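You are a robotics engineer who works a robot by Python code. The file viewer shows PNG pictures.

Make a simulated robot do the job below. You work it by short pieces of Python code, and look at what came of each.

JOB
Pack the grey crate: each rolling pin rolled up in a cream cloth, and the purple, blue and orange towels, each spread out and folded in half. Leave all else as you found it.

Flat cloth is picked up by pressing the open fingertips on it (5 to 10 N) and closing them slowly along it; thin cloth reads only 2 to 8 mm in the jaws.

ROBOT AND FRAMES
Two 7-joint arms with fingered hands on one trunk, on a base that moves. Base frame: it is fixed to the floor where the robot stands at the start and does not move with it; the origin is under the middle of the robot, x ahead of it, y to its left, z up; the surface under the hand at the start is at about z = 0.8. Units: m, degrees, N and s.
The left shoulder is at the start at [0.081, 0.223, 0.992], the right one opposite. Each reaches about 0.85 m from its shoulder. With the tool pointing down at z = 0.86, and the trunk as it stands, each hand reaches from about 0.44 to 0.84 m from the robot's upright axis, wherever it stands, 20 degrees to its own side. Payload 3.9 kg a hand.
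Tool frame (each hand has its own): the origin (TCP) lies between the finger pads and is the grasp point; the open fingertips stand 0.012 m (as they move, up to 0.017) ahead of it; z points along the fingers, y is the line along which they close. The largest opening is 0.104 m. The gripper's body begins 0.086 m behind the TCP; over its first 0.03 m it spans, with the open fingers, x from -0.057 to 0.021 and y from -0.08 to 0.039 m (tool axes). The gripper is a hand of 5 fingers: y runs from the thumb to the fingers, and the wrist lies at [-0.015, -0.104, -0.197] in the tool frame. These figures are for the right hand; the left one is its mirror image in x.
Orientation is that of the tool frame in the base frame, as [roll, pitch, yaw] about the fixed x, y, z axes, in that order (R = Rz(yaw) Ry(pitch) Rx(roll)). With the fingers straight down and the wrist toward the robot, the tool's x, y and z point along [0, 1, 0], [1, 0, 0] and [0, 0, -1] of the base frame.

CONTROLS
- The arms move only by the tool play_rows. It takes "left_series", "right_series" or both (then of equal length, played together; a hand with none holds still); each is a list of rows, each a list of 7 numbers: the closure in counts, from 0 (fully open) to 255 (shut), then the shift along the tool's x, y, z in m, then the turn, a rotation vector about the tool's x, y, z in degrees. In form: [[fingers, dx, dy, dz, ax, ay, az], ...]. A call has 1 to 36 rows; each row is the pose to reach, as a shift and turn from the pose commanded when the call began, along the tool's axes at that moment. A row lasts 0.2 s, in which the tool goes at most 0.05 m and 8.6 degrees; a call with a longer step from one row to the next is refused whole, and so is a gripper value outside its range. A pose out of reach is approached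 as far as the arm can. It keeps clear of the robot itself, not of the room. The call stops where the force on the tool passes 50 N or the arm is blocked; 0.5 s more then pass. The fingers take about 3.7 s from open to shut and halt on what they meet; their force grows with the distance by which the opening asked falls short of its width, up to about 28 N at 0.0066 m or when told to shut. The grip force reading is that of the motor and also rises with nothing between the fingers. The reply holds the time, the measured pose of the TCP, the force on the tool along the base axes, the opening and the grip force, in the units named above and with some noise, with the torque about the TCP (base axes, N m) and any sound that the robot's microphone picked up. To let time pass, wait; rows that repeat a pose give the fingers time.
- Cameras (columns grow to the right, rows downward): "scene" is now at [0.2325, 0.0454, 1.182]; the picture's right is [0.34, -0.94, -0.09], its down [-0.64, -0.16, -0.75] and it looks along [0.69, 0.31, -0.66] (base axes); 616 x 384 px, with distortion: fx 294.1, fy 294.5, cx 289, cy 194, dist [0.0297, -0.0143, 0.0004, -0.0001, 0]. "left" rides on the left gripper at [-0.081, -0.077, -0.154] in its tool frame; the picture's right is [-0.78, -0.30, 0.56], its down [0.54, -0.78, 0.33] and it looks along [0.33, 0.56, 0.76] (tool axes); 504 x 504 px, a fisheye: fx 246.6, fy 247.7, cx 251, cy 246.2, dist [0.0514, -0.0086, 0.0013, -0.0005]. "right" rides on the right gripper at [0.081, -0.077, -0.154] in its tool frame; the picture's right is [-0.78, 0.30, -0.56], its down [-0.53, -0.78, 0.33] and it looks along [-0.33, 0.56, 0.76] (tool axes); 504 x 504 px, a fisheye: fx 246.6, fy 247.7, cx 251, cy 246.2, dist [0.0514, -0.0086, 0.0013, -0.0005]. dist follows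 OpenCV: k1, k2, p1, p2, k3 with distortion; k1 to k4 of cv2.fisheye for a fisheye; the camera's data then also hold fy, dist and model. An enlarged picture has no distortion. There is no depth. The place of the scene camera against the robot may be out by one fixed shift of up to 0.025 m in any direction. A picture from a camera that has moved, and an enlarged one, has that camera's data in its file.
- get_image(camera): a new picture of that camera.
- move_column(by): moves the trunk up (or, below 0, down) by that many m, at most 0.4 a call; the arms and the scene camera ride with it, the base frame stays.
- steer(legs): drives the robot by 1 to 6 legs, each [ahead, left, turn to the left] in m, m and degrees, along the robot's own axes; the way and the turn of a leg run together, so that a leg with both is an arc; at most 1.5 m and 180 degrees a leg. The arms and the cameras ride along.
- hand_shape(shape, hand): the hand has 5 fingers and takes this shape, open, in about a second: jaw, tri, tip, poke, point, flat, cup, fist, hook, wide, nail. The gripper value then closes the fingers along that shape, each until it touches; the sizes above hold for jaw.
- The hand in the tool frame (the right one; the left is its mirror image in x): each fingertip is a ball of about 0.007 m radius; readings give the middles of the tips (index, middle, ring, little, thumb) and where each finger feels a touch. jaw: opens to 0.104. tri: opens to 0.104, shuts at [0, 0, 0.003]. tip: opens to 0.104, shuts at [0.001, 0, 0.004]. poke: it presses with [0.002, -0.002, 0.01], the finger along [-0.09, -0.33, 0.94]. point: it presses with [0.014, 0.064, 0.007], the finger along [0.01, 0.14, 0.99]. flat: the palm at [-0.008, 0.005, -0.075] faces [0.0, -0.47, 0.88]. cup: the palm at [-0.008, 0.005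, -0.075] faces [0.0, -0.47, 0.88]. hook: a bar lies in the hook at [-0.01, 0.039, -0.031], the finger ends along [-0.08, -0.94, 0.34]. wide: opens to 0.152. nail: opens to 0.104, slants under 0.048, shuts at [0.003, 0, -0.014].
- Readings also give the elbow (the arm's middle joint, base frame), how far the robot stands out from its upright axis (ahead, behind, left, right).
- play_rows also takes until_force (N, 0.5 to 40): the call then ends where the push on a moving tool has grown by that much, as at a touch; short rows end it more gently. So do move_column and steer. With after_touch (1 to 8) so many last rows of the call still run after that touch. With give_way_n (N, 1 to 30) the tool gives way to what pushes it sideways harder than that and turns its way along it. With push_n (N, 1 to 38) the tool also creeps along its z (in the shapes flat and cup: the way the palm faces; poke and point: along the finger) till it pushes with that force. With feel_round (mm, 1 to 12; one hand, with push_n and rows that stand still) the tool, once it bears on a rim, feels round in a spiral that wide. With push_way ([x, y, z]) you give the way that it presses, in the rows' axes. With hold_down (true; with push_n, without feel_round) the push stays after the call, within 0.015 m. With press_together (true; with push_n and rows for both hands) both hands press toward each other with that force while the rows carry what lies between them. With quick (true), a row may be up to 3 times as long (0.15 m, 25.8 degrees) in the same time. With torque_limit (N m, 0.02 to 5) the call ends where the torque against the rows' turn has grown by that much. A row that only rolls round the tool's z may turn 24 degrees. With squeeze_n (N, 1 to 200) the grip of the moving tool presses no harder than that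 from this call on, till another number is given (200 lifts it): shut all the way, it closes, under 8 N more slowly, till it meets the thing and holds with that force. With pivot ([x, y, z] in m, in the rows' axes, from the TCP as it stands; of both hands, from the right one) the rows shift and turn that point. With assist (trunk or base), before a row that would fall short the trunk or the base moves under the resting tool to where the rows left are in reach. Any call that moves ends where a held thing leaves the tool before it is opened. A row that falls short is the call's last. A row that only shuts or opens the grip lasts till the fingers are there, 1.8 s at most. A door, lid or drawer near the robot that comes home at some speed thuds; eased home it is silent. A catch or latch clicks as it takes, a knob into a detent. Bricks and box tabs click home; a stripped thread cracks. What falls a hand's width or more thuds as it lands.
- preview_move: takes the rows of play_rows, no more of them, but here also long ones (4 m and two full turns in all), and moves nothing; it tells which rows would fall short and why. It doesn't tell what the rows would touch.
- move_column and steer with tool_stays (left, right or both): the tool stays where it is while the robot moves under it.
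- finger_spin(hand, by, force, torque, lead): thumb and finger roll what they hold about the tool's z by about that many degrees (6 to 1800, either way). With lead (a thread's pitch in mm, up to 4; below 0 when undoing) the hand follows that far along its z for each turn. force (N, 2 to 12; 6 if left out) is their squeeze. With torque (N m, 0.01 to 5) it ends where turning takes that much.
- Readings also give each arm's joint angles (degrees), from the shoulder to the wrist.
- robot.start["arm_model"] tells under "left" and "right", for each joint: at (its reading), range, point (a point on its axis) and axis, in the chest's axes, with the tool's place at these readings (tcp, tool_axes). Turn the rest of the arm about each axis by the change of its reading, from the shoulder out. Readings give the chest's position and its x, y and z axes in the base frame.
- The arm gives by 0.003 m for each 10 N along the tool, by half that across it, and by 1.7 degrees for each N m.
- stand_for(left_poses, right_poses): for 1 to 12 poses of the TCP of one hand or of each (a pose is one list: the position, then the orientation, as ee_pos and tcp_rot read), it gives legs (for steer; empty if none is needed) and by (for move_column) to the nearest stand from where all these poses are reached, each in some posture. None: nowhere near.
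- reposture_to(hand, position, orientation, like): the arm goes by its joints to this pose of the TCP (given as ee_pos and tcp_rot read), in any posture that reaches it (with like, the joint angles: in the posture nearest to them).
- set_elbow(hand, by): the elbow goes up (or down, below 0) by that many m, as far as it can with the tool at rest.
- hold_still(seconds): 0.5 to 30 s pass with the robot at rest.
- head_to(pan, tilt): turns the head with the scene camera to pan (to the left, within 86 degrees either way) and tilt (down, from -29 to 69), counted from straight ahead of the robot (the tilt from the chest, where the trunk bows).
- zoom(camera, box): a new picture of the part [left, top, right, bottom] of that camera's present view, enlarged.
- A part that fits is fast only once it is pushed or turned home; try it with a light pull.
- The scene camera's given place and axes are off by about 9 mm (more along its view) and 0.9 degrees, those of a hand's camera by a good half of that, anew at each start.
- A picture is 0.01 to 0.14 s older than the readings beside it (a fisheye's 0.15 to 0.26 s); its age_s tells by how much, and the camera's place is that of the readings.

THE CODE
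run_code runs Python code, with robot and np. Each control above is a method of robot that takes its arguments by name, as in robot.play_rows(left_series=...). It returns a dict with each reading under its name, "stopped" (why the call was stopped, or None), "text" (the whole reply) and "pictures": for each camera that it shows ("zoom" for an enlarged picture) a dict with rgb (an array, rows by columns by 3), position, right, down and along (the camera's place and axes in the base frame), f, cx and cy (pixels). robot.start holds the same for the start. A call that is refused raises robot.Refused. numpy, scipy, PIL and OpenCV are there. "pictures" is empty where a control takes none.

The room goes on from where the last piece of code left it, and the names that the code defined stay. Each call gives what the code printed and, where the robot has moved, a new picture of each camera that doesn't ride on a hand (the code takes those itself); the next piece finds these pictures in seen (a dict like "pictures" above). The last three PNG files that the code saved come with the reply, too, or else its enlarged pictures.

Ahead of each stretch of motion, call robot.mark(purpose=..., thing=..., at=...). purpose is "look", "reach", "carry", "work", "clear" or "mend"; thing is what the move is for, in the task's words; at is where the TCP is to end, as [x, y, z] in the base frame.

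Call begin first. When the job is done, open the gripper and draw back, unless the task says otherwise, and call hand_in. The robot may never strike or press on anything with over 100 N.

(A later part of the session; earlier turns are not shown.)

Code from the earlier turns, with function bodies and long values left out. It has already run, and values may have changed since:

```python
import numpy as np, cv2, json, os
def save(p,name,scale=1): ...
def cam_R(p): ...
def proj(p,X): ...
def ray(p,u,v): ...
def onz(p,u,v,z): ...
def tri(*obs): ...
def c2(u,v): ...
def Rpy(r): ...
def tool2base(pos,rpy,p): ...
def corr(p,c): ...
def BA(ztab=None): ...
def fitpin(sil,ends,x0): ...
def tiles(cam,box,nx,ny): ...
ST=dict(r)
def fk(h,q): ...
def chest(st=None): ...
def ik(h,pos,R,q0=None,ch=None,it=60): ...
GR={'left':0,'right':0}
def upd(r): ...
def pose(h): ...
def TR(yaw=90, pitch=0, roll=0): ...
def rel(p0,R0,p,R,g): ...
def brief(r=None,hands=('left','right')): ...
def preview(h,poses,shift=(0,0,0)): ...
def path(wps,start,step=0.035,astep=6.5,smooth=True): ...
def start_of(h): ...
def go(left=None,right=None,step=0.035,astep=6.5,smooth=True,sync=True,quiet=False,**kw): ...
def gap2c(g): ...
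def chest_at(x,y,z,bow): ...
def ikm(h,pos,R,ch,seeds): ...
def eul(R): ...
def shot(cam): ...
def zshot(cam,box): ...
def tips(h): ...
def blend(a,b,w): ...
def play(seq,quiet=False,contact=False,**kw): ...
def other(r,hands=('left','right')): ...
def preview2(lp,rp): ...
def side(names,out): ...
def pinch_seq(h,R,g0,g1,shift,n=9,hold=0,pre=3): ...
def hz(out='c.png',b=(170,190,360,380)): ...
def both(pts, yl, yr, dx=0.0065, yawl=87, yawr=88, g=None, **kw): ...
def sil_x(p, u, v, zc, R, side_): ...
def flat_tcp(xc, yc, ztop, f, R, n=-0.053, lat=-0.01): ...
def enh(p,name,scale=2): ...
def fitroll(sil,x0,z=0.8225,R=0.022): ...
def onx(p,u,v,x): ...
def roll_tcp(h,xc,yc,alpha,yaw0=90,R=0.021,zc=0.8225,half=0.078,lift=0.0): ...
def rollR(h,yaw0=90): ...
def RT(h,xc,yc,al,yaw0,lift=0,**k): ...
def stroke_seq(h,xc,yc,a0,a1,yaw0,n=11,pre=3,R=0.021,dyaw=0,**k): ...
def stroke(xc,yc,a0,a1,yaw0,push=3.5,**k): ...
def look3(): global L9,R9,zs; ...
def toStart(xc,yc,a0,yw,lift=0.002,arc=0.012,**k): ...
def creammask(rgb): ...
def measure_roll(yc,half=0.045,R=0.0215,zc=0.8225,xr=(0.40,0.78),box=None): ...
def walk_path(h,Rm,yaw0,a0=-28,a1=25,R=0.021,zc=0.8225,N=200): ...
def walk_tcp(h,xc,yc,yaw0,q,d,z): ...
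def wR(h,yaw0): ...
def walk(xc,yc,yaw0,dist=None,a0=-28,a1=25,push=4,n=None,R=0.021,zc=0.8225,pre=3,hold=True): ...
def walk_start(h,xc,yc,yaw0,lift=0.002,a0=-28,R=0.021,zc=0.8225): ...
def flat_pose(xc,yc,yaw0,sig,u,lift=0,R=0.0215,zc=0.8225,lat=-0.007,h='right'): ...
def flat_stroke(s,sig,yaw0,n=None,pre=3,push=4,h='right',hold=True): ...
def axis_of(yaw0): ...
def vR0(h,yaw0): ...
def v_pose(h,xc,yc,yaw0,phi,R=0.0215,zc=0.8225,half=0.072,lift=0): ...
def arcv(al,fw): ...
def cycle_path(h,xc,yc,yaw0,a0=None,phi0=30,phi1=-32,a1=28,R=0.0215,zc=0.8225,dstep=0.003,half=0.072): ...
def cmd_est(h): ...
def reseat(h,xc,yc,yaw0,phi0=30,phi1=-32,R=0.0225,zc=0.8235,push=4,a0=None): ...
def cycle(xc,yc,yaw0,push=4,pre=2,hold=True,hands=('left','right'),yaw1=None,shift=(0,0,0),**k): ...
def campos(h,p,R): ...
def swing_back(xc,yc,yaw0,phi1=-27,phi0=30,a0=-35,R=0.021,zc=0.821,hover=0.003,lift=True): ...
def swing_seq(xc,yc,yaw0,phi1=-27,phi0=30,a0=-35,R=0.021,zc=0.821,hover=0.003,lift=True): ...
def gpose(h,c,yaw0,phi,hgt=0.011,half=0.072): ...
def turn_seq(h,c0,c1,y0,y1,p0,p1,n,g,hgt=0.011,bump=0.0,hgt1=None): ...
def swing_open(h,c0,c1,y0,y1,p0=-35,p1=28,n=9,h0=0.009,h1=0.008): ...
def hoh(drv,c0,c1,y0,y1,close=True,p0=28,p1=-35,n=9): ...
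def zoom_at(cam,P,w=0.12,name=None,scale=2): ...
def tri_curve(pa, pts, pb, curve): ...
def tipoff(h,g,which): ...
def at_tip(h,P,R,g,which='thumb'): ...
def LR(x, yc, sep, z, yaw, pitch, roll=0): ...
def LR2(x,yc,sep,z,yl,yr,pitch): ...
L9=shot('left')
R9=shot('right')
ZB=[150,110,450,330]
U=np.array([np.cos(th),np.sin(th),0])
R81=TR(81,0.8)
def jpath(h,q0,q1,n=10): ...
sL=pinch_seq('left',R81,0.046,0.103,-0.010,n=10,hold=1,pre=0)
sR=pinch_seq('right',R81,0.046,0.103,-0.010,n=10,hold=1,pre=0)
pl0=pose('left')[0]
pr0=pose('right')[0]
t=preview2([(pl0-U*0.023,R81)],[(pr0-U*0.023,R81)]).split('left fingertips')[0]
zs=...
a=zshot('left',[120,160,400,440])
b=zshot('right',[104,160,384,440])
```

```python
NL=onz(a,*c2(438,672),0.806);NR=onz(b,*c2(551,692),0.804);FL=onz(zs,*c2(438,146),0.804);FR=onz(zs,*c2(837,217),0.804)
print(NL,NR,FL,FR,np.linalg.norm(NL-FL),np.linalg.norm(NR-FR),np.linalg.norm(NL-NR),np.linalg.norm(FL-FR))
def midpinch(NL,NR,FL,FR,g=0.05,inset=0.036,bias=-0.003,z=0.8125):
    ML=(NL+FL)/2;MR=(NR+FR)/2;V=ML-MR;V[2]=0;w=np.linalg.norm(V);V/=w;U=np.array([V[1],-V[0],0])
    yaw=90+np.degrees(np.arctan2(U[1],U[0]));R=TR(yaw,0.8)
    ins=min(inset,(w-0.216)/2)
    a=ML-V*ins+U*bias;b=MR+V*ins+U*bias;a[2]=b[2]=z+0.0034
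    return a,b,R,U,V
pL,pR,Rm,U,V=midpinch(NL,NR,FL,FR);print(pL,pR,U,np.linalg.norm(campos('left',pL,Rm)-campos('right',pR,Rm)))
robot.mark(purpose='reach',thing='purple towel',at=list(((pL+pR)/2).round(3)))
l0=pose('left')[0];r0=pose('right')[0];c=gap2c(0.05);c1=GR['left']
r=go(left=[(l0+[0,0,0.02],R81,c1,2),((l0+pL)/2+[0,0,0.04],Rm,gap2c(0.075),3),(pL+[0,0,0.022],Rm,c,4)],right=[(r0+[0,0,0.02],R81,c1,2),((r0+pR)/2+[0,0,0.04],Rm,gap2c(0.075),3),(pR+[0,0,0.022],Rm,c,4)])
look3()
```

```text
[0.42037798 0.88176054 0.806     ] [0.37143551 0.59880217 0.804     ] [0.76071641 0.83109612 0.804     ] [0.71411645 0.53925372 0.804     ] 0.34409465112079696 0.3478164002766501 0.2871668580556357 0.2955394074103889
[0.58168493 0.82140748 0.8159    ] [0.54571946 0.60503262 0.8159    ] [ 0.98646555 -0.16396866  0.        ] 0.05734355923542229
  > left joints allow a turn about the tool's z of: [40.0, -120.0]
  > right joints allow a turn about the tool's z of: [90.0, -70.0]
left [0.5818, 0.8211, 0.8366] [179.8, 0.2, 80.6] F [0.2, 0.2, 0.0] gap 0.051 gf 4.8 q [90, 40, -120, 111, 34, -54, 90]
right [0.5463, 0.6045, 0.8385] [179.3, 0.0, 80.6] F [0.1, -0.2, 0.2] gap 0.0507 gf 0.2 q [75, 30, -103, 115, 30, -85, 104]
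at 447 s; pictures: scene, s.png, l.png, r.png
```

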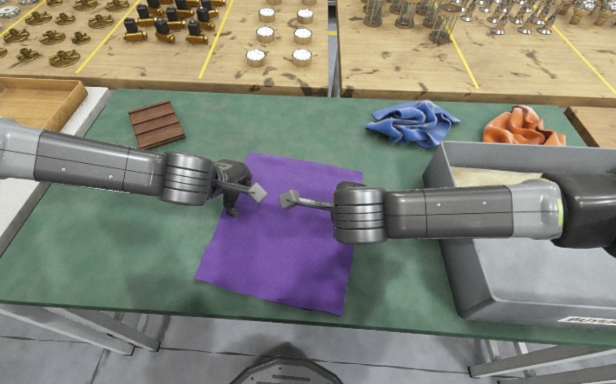

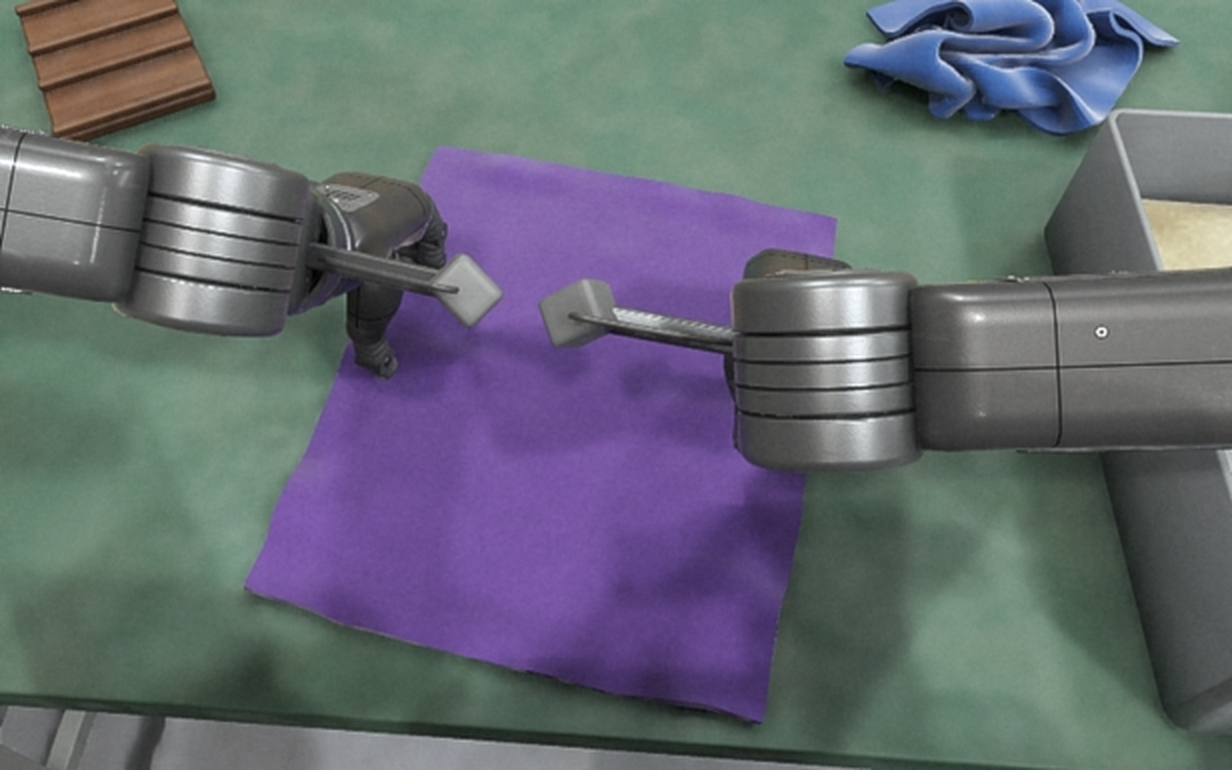

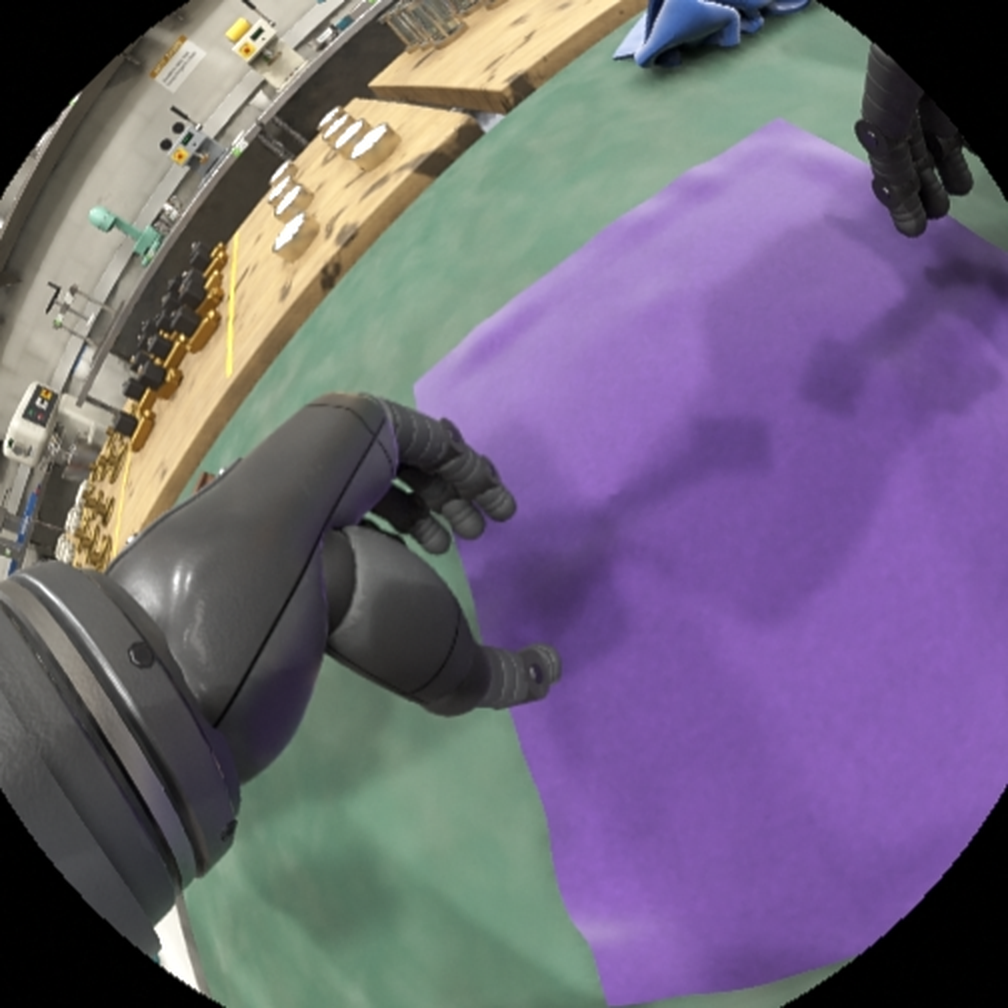

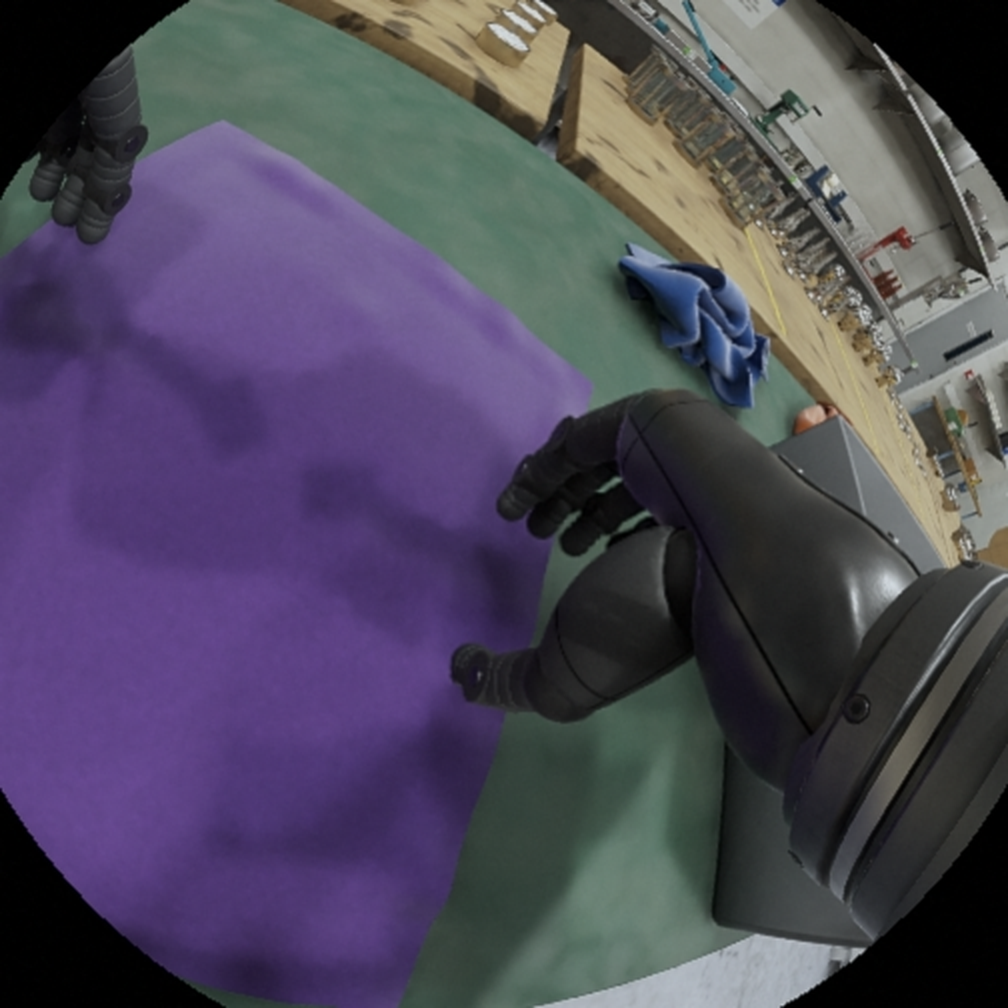

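```python
dz=np.array([0,0,-0.004])
r=go(left=[(pL+dz,Rm,c,4),(pL+dz,Rm,c,1)],right=[(pR+dz,Rm,c,4),(pR+dz,Rm,c,1)],contact=True)
print(tips('left').round(4)[[0,1,4]],tips('right').round(4)[[0,1,4]])
print([l for l in r['text'].split('\n') if 'touch' in l])
```

```text
> left joints allow a turn about the tool's z of: [40.0, -120.0]
  > right joints allow a turn about the tool's z of: [90.0, -70.0]
left [0.5815, 0.8208, 0.8142] [179.5, 0.2, 80.6] F [-0.3, 1.3, 4.9] gap 0.0501 gf 0.0 q [87, 39, -120, 109, 30, -53, 91]
right [0.5459, 0.6053, 0.814] [179.2, -0.2, 80.6] F [0.0, -0.4, 6.5] gap 0.0501 gf 0.1 q [73, 30, -105, 112, 28, -82, 106]
   off left [-0.0002 -0.0006  0.0023]
   off right [0.0002 0.0003 0.0021]
[[0.6114 0.8095 0.8113]
 [0.6156 0.826  0.8115]
 [0.5483 0.8265 0.8102]] [[0.5781 0.606  0.8103]
 [0.575  0.589  0.8103]
 [0.5142 0.6113 0.8106]]
[]
at 448 s; pictures: scene
```

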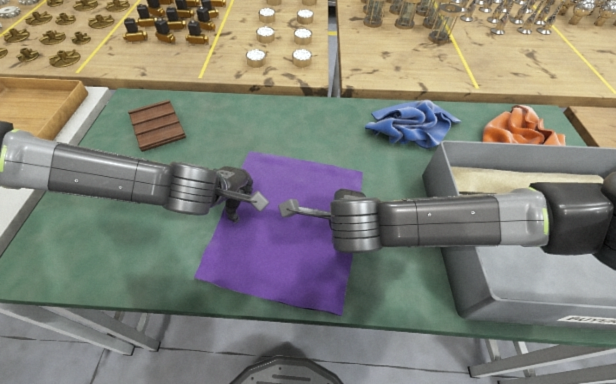

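```python
yaw=90+np.degrees(np.arctan2(U[1],U[0]))
RmL=TR(yaw,0.0);RmR=TR(yaw,0.7)
robot.mark(purpose='reach',thing='purple towel',at=list(((pL+pR)/2).round(3)))
sL=pinch_seq('left',RmL,0.05,0.0,0.0,n=12,hold=2,pre=3);sR=pinch_seq('right',RmR,0.05,0.0,0.0,n=12,hold=2,pre=3)
r=play({'left':sL,'right':sR},push_n=7,squeeze_n=12)
print(tips('left').round(4)[[0,1,4]],tips('right').round(4)[[0,1,4]])
look3()
```

```text
> left_mean force: [1.09, -0.03, 6.71]
  > right_mean force: [1.03, -0.35, 6.71]
  > left joints allow a turn about the tool's z of: [40.0, -120.0]
  > right joints allow a turn about the tool's z of: [90.0, -70.0]
left [0.5833, 0.8207, 0.8128] [179.6, 0.3, 80.6] F [1.2, 0.8, 7.9] gap 0.0154 gf 12.1 q [86, 39, -119, 108, 30, -52, 91]
right [0.5462, 0.6053, 0.813] [178.9, -0.2, 80.6] F [1.3, 0.2, 6.1] gap 0.0134 gf 12.0 q [73, 30, -105, 112, 27, -82, 106]
[[0.5948 0.8128 0.8102]
 [0.5993 0.8294 0.8091]
 [0.5776 0.8209 0.812 ]] [[0.5593 0.6089 0.8104]
 [0.5589 0.5921 0.8101]
 [0.5401 0.6078 0.8118]]
at 454 s; pictures: scene, s.png, l.png, r.png
```

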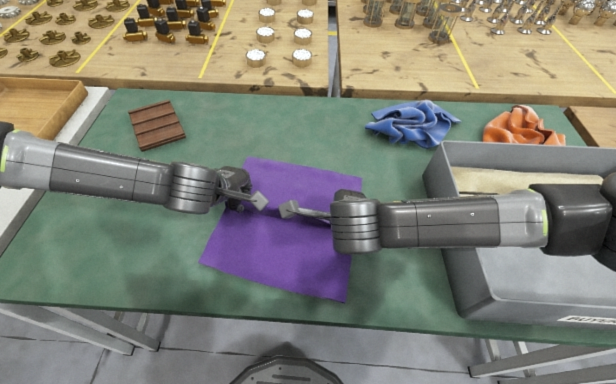

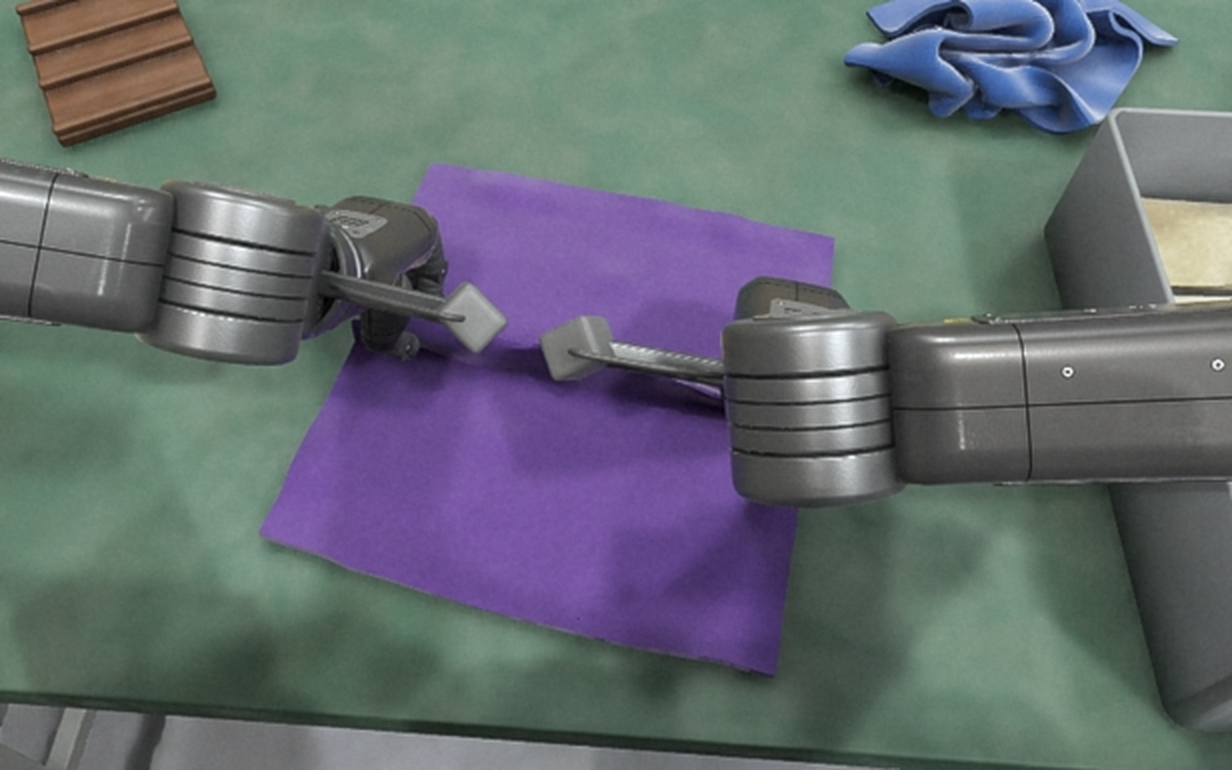

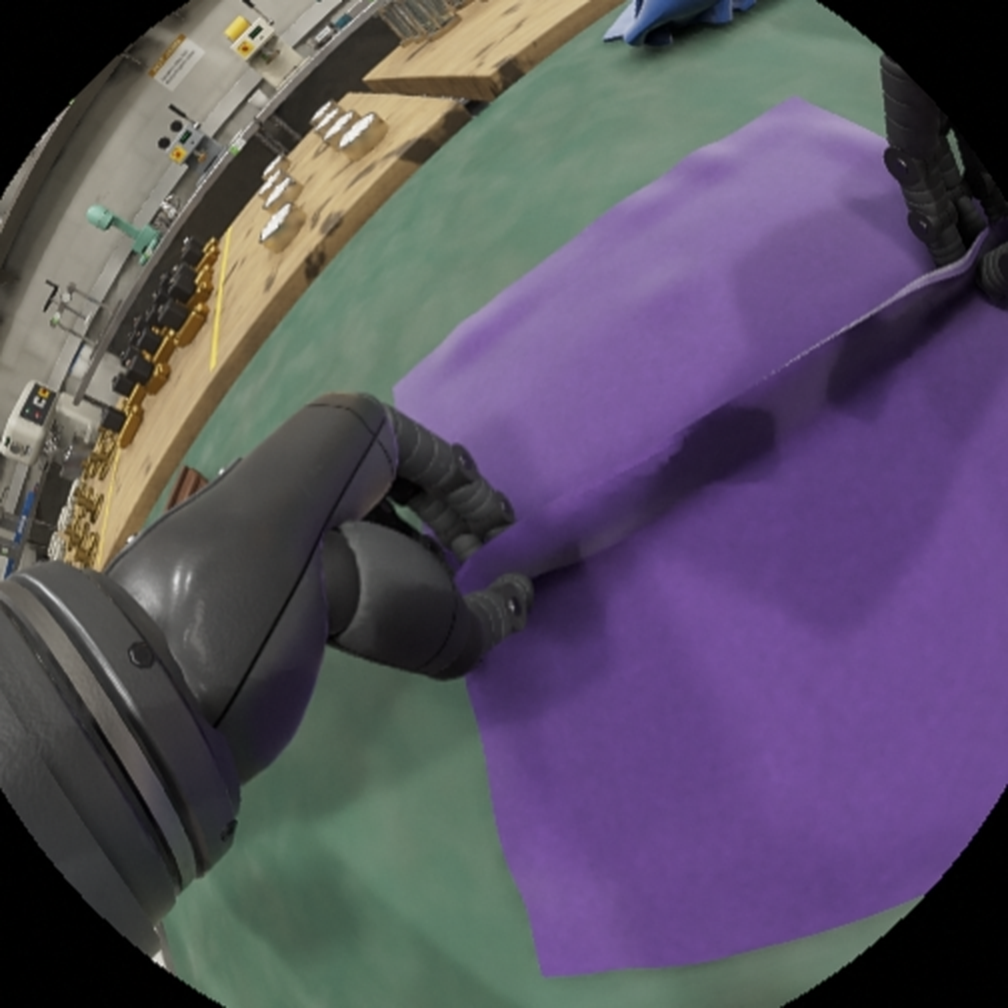

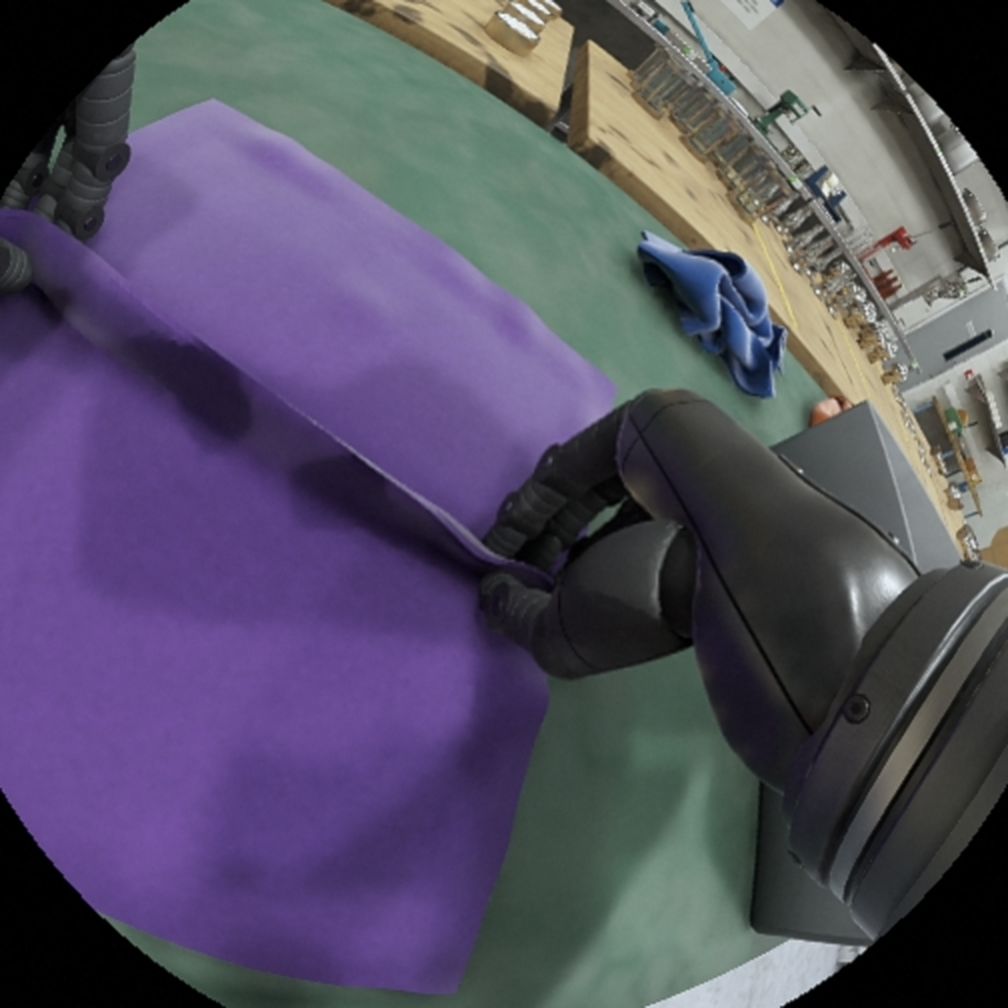

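```python
robot.mark(purpose='work',thing='purple towel',at=[0.56,0.70,1.02])
l0=pose('left')[0];r0=pose('right')[0];sep=np.linalg.norm((l0-r0)[:2]);mid=(l0+r0)/2;print(sep)
def pairW(x,y,z,yaw,sep,pitch=0,inw=0):
    t=np.radians(yaw-90);V=np.array([-np.sin(t),np.cos(t),0]);m=np.array([x,y,z])
    return (m+V*sep/2,TR(yaw-inw,pitch)),(m-V*sep/2,TR(yaw+inw,pitch))
def go2(W,g=255,**kw):
    return go(left=[(*w[0][0],(w[2] if len(w)>2 else g),w[1]) for w in W],right=[(*w[0][1],(w[2] if len(w)>2 else g),w[1]) for w in W],**kw)
r=go2([(pairW(mid[0],mid[1],0.835,yaw,sep),3),(pairW(mid[0],mid[1],0.88,yaw,sep+0.001),3)])
if not r['stopped'] and min(ST['left_finger_gap'],ST['right_finger_gap'])>0.002:
    r=go2([(pairW(mid[0],mid[1],0.96,85,sep+0.002),4),(pairW(0.555,0.705,1.03,90,sep+0.002,4),4)])
look3()
```

```text
0.2185716587300376
  > left joints allow a turn about the tool's z of: [40.0, -120.0]
  > right joints allow a turn about the tool's z of: [80.0, -70.0]
left [0.5811, 0.8221, 0.8766] [-179.7, -0.1, 80.6] F [0.5, 0.0, -0.2] gap 0.0151 gf 12.1 q [95, 41, -118, 115, 40, -56, 86]
right [0.5463, 0.6045, 0.8768] [179.9, 0.1, 80.7] F [0.3, -0.3, -0.2] gap 0.0115 gf 12.2 q [79, 31, -100, 118, 36, -87, 102]
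   off left [-0.0017  0.0008 -0.0034]
   off right [-0.0004 -0.0002 -0.0032]
  > left joints allow a turn about the tool's z of: [230.0, -100.0]
  > right joints allow a turn about the tool's z of: [120.0, -240.0]
left [0.5553, 0.8149, 1.0289] [176.5, -0.1, 89.7] F [0.3, -0.1, -0.2] gap 0.0151 gf 12.2 q [114, 43, -110, 127, 58, -74, 91]
right [0.5549, 0.595, 1.0298] [176.0, -0.1, 89.8] F [0.4, 0.1, -0.1] gap 0.0115 gf 12.1 q [95, 38, -89, 125, 53, -89, 88]
at 459 s; pictures: scene, s.png, l.png, r.png
```

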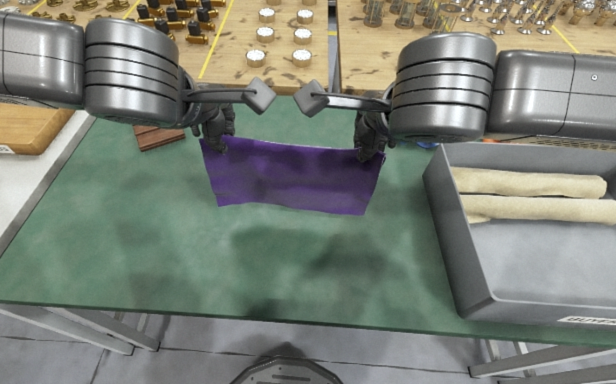

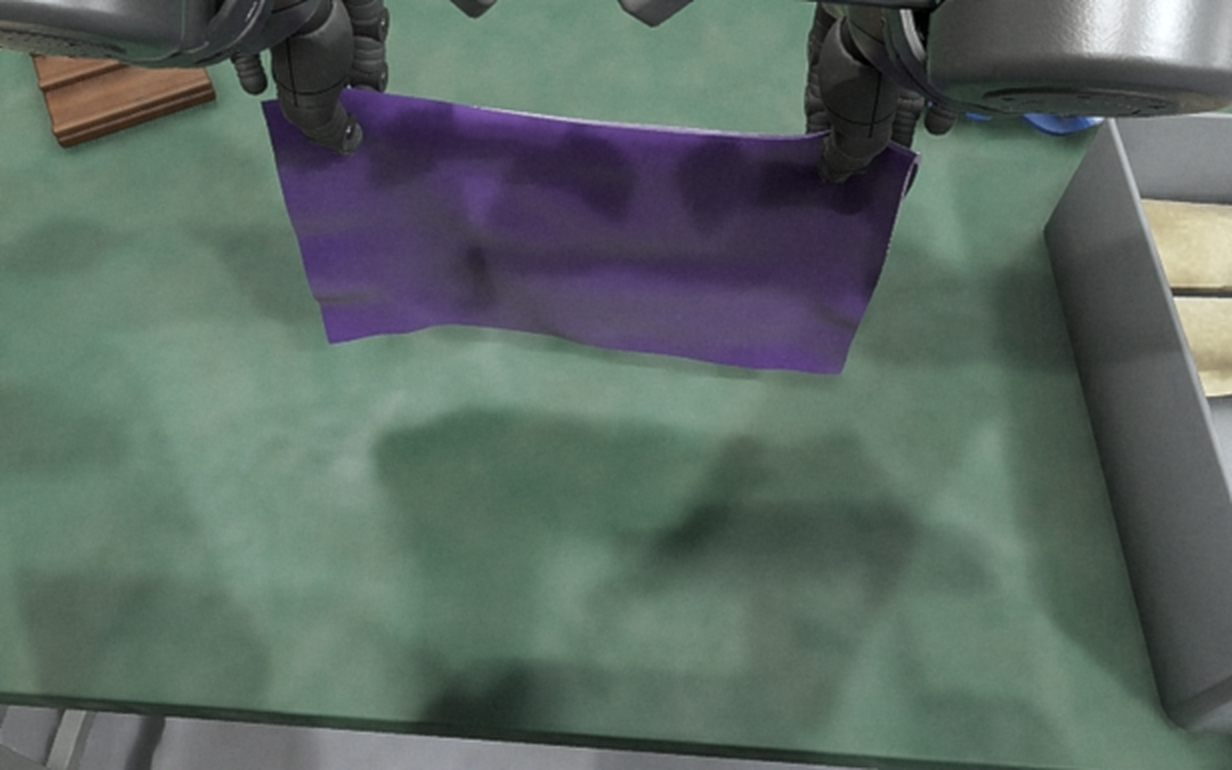

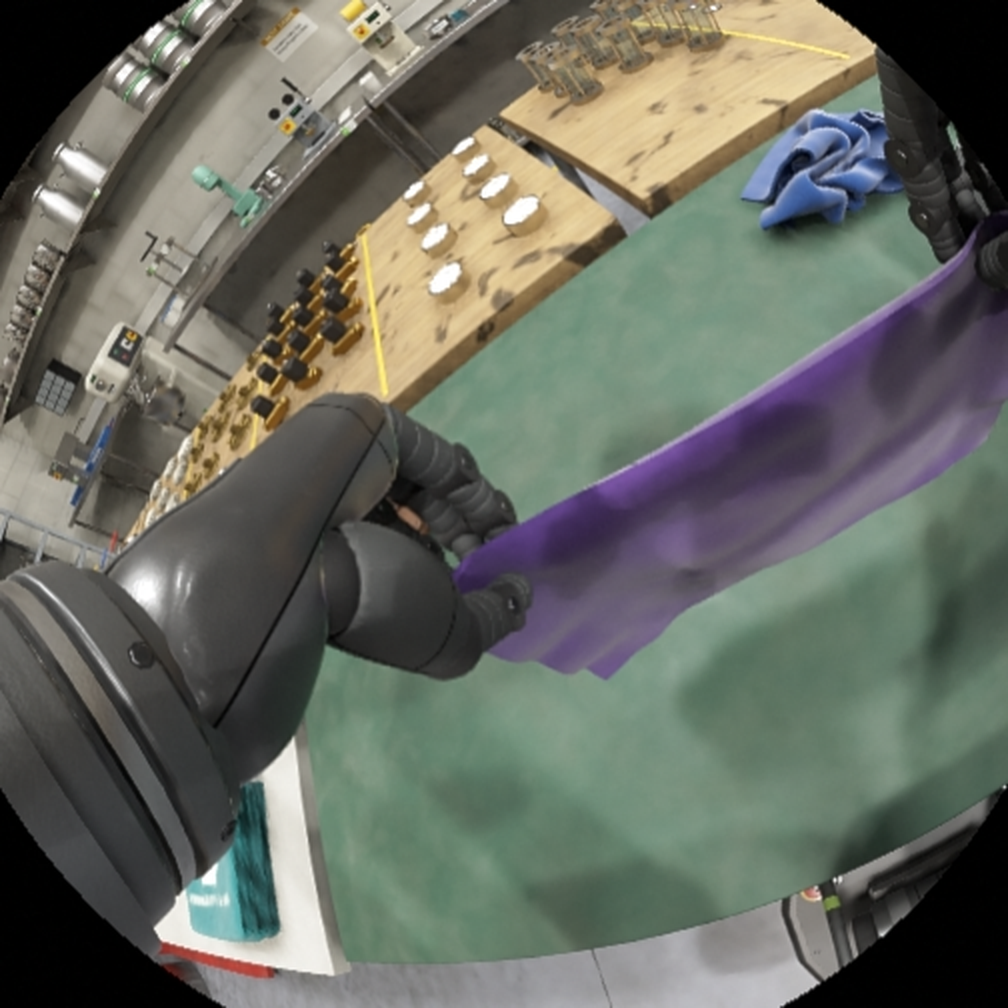

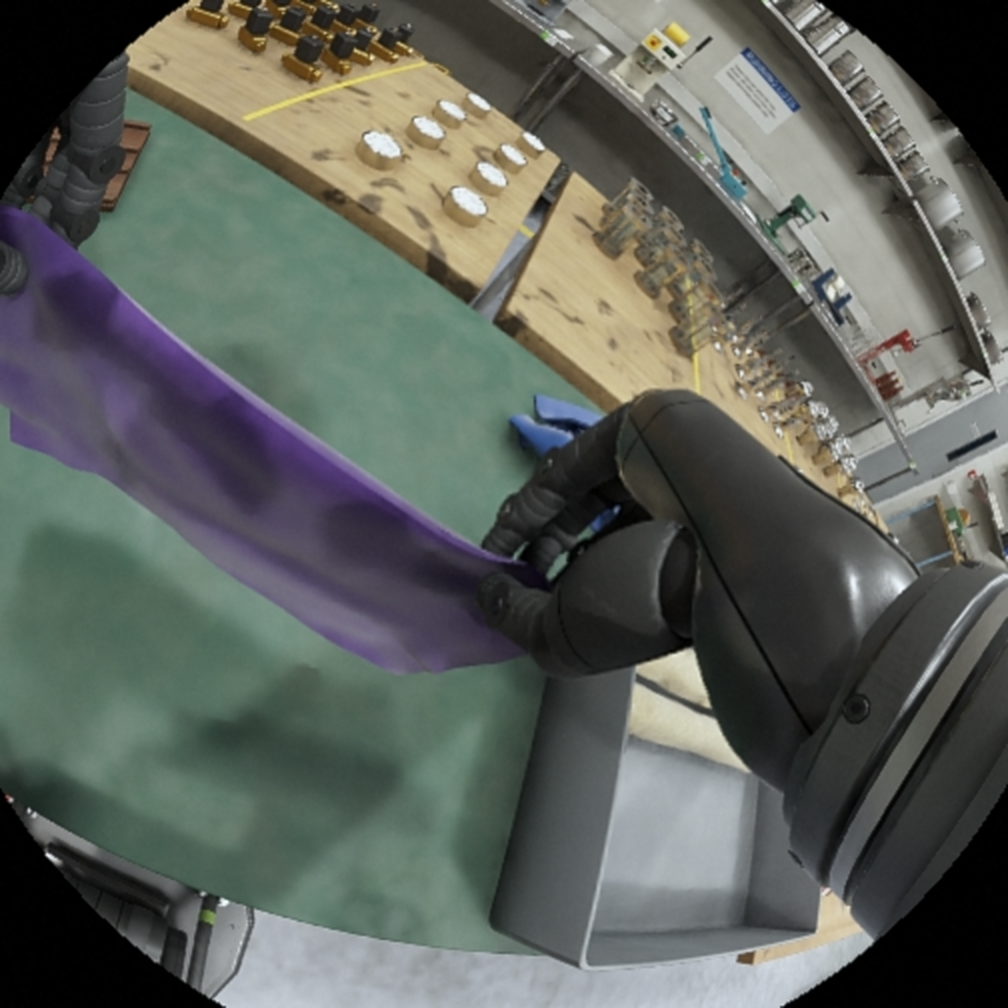

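```python
print(ST['robot x, y, heading'] if 'robot x, y, heading' in ST else [k for k in ST if 'heading' in k])
bx,by=0.1127,0.6812
for tx in (0.05,0.07):
    sh=np.array([bx-tx,by-0.189,0])
    W=[pairW(0.49,0.189,1.085,90,sep,4),pairW(0.435,0.189,1.075,90,sep,4),pairW(0.42,0.189,1.02,90,sep,0),pairW(0.405,0.189,0.965,90,sep,0),pairW(0.47,0.189,0.895,90,sep,-5),pairW(0.545,0.189,0.825,90,sep,-12)]
    print(tx,preview2([(w[0][0]+sh,w[0][1]) for w in W],[(w[1][0]+sh,w[1][1]) for w in W]).split('left fingertips')[0])
```

```text
[0.1127, 0.6812, 0.2]
0.05 every row is in reach

0.07 every row is in reach
at 459 s; pictures: scene
```

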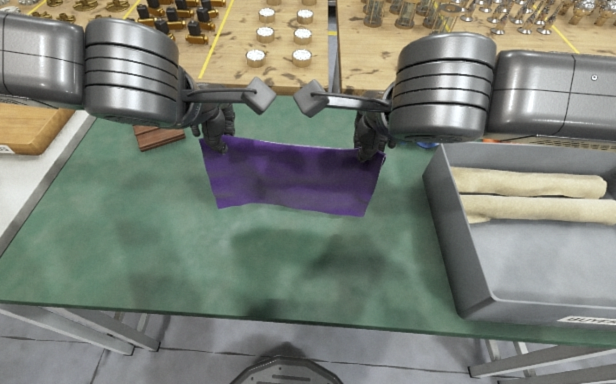

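```python
robot.mark(purpose='carry',thing='purple towel',at=[0.545,0.189,0.825])
r=go2([(pairW(0.505,0.681,1.09,90,sep+0.002,4),4)])
r=other(robot.steer(legs=[[-0.055,-0.492,0]]));brief(r);print(ST['robot x, y, heading'])
ZB=[150,110,470,330]
look3()
```

```text
> left joints allow a turn about the tool's z of: [240.0, -120.0]
  > right joints allow a turn about the tool's z of: [120.0, -240.0]
left [0.5049, 0.792, 1.0903] [176.1, 0.1, 89.8] F [0.4, -0.1, 0.1] gap 0.0151 gf 12.2 q [121, 40, -102, 133, 70, -82, 95]
right [0.5047, 0.5708, 1.0901] [176.0, -0.1, 89.8] F [0.3, 0.3, -0.3] gap 0.0115 gf 11.7 q [102, 43, -82, 134, 65, -96, 89]
left [0.452, 0.2983, 1.0901] [176.2, 0.0, 89.8] F [0.4, -0.2, -0.3] gap 0.0151 gf 12.5 q [121, 40, -102, 133, 70, -82, 95]
right [0.4516, 0.0772, 1.0898] [176.1, 0.0, 89.9] F [0.4, 0.2, -0.1] gap 0.0115 gf 12.3 q [102, 43, -82, 134, 65, -96, 89]
[0.0625, 0.1885, 0.0]
at 465 s; pictures: scene, s.png, l.png, r.png
```

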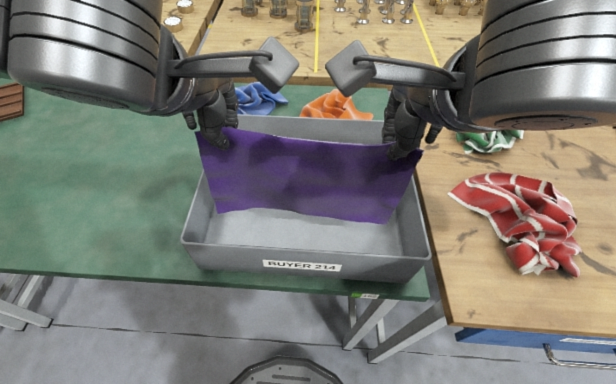

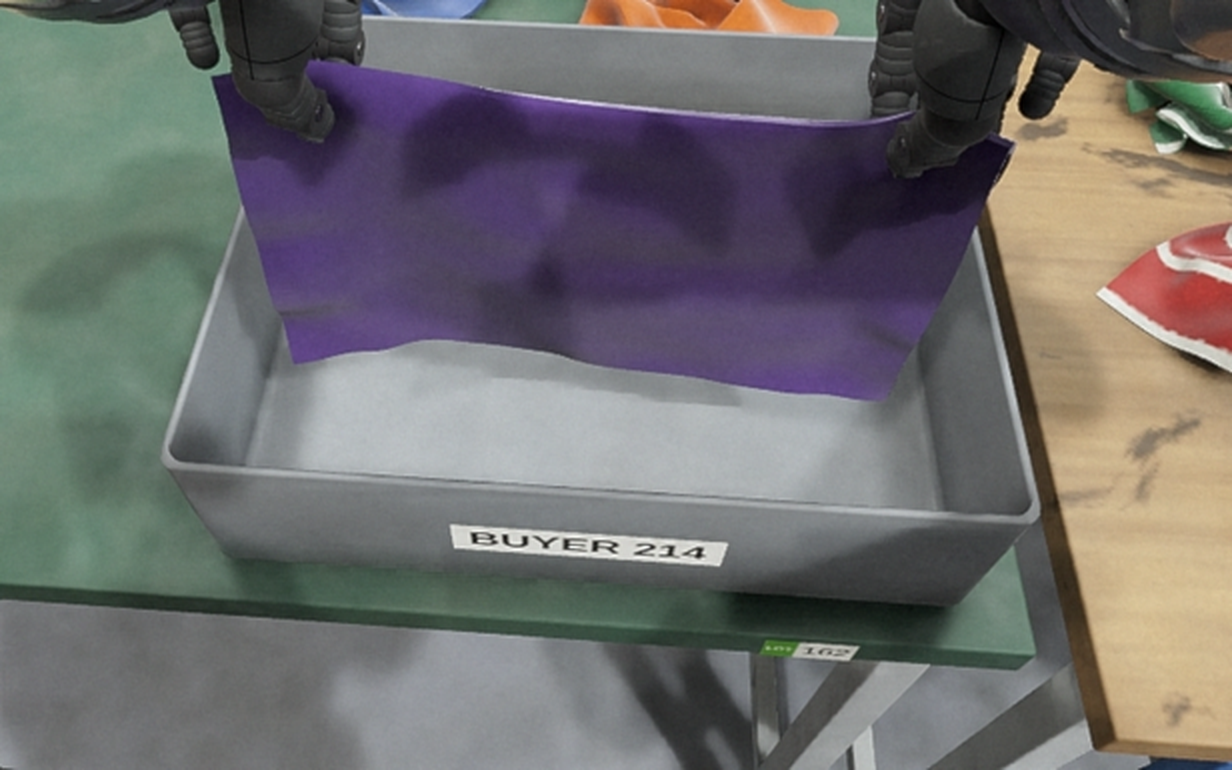

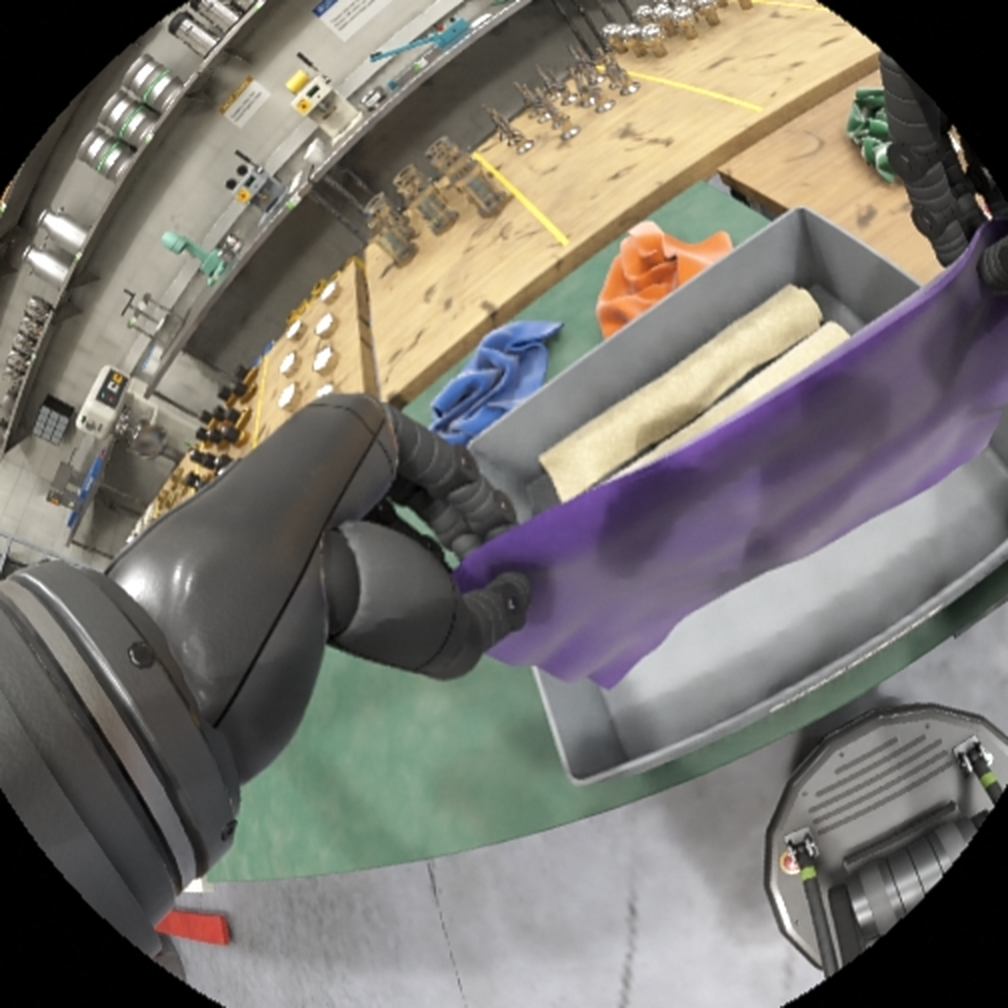

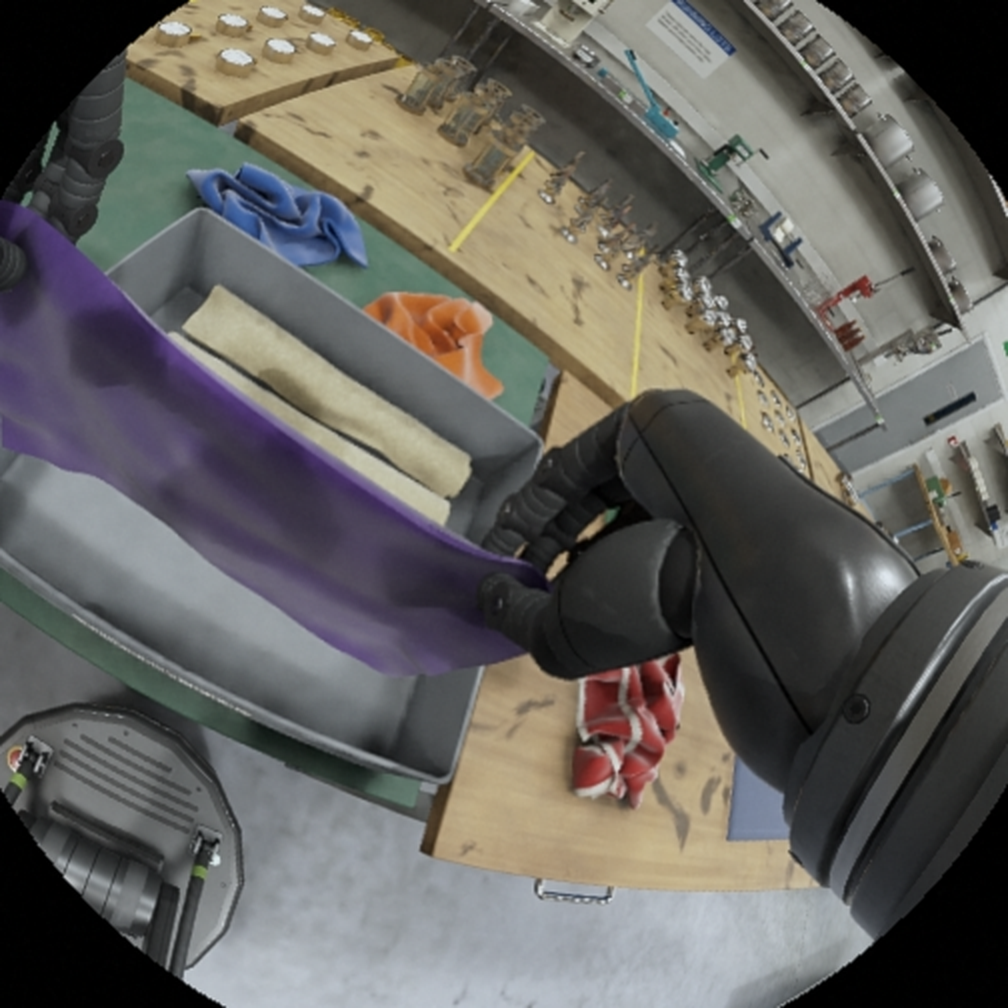

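```python
print('BL',tri((zs,*c2(295,364)),(L9,*c2(609,689))))
print('BR',tri((zs,*c2(885,402)),(R9,*c2(395,674))))
print('rim NL',onz(zs,*c2(172,459),0.912),'NR',onz(zs,*c2(1030,515),0.912))
print('rim',onz(L9,*c2(578,778),0.912),onz(R9,*c2(445,777),0.912))
```

```text
BL (array([0.4368, 0.335 , 0.9301]), [0.0012, 0.0012])
BR (array([0.4484, 0.0409, 0.9121]), [0.0006, 0.0006])
rim NL [0.38917476 0.38712886 0.912     ] NR [ 0.39272782 -0.02024898  0.912     ]
rim [0.39102882 0.38714746 0.912     ] [ 0.39382636 -0.01917952  0.912     ]
at 465 s; pictures: none, as the robot has not moved
```

```python
s2=sep+0.002;yc=0.185
r=go2([(pairW(0.44,yc,1.05,90,s2,3),2),(pairW(0.418,yc,0.995,90,s2,1),3),(pairW(0.412,yc,0.975,90,s2,0),2),(pairW(0.445,yc,0.948,90,s2,0),3),(pairW(0.49,yc,0.898,90,s2,-2),4)])
look3()
```

```text
> left joints allow a turn about the tool's z of: [50.0, -100.0]
  > right joints allow a turn about the tool's z of: [100.0, -230.0]
left [0.4901, 0.2953, 0.8977] [-177.8, -0.2, 89.7] F [0.1, 0.1, 0.3] gap 0.0151 gf 12.3 q [98, 34, -117, 121, 45, -70, 100]
right [0.4905, 0.0745, 0.8977] [-178.1, 0.2, 90.0] F [0.3, 0.0, -0.1] gap 0.0115 gf 12.3 q [81, 42, -98, 122, 40, -79, 88]
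at 469 s; pictures: scene, s.png, l.png, r.png
```

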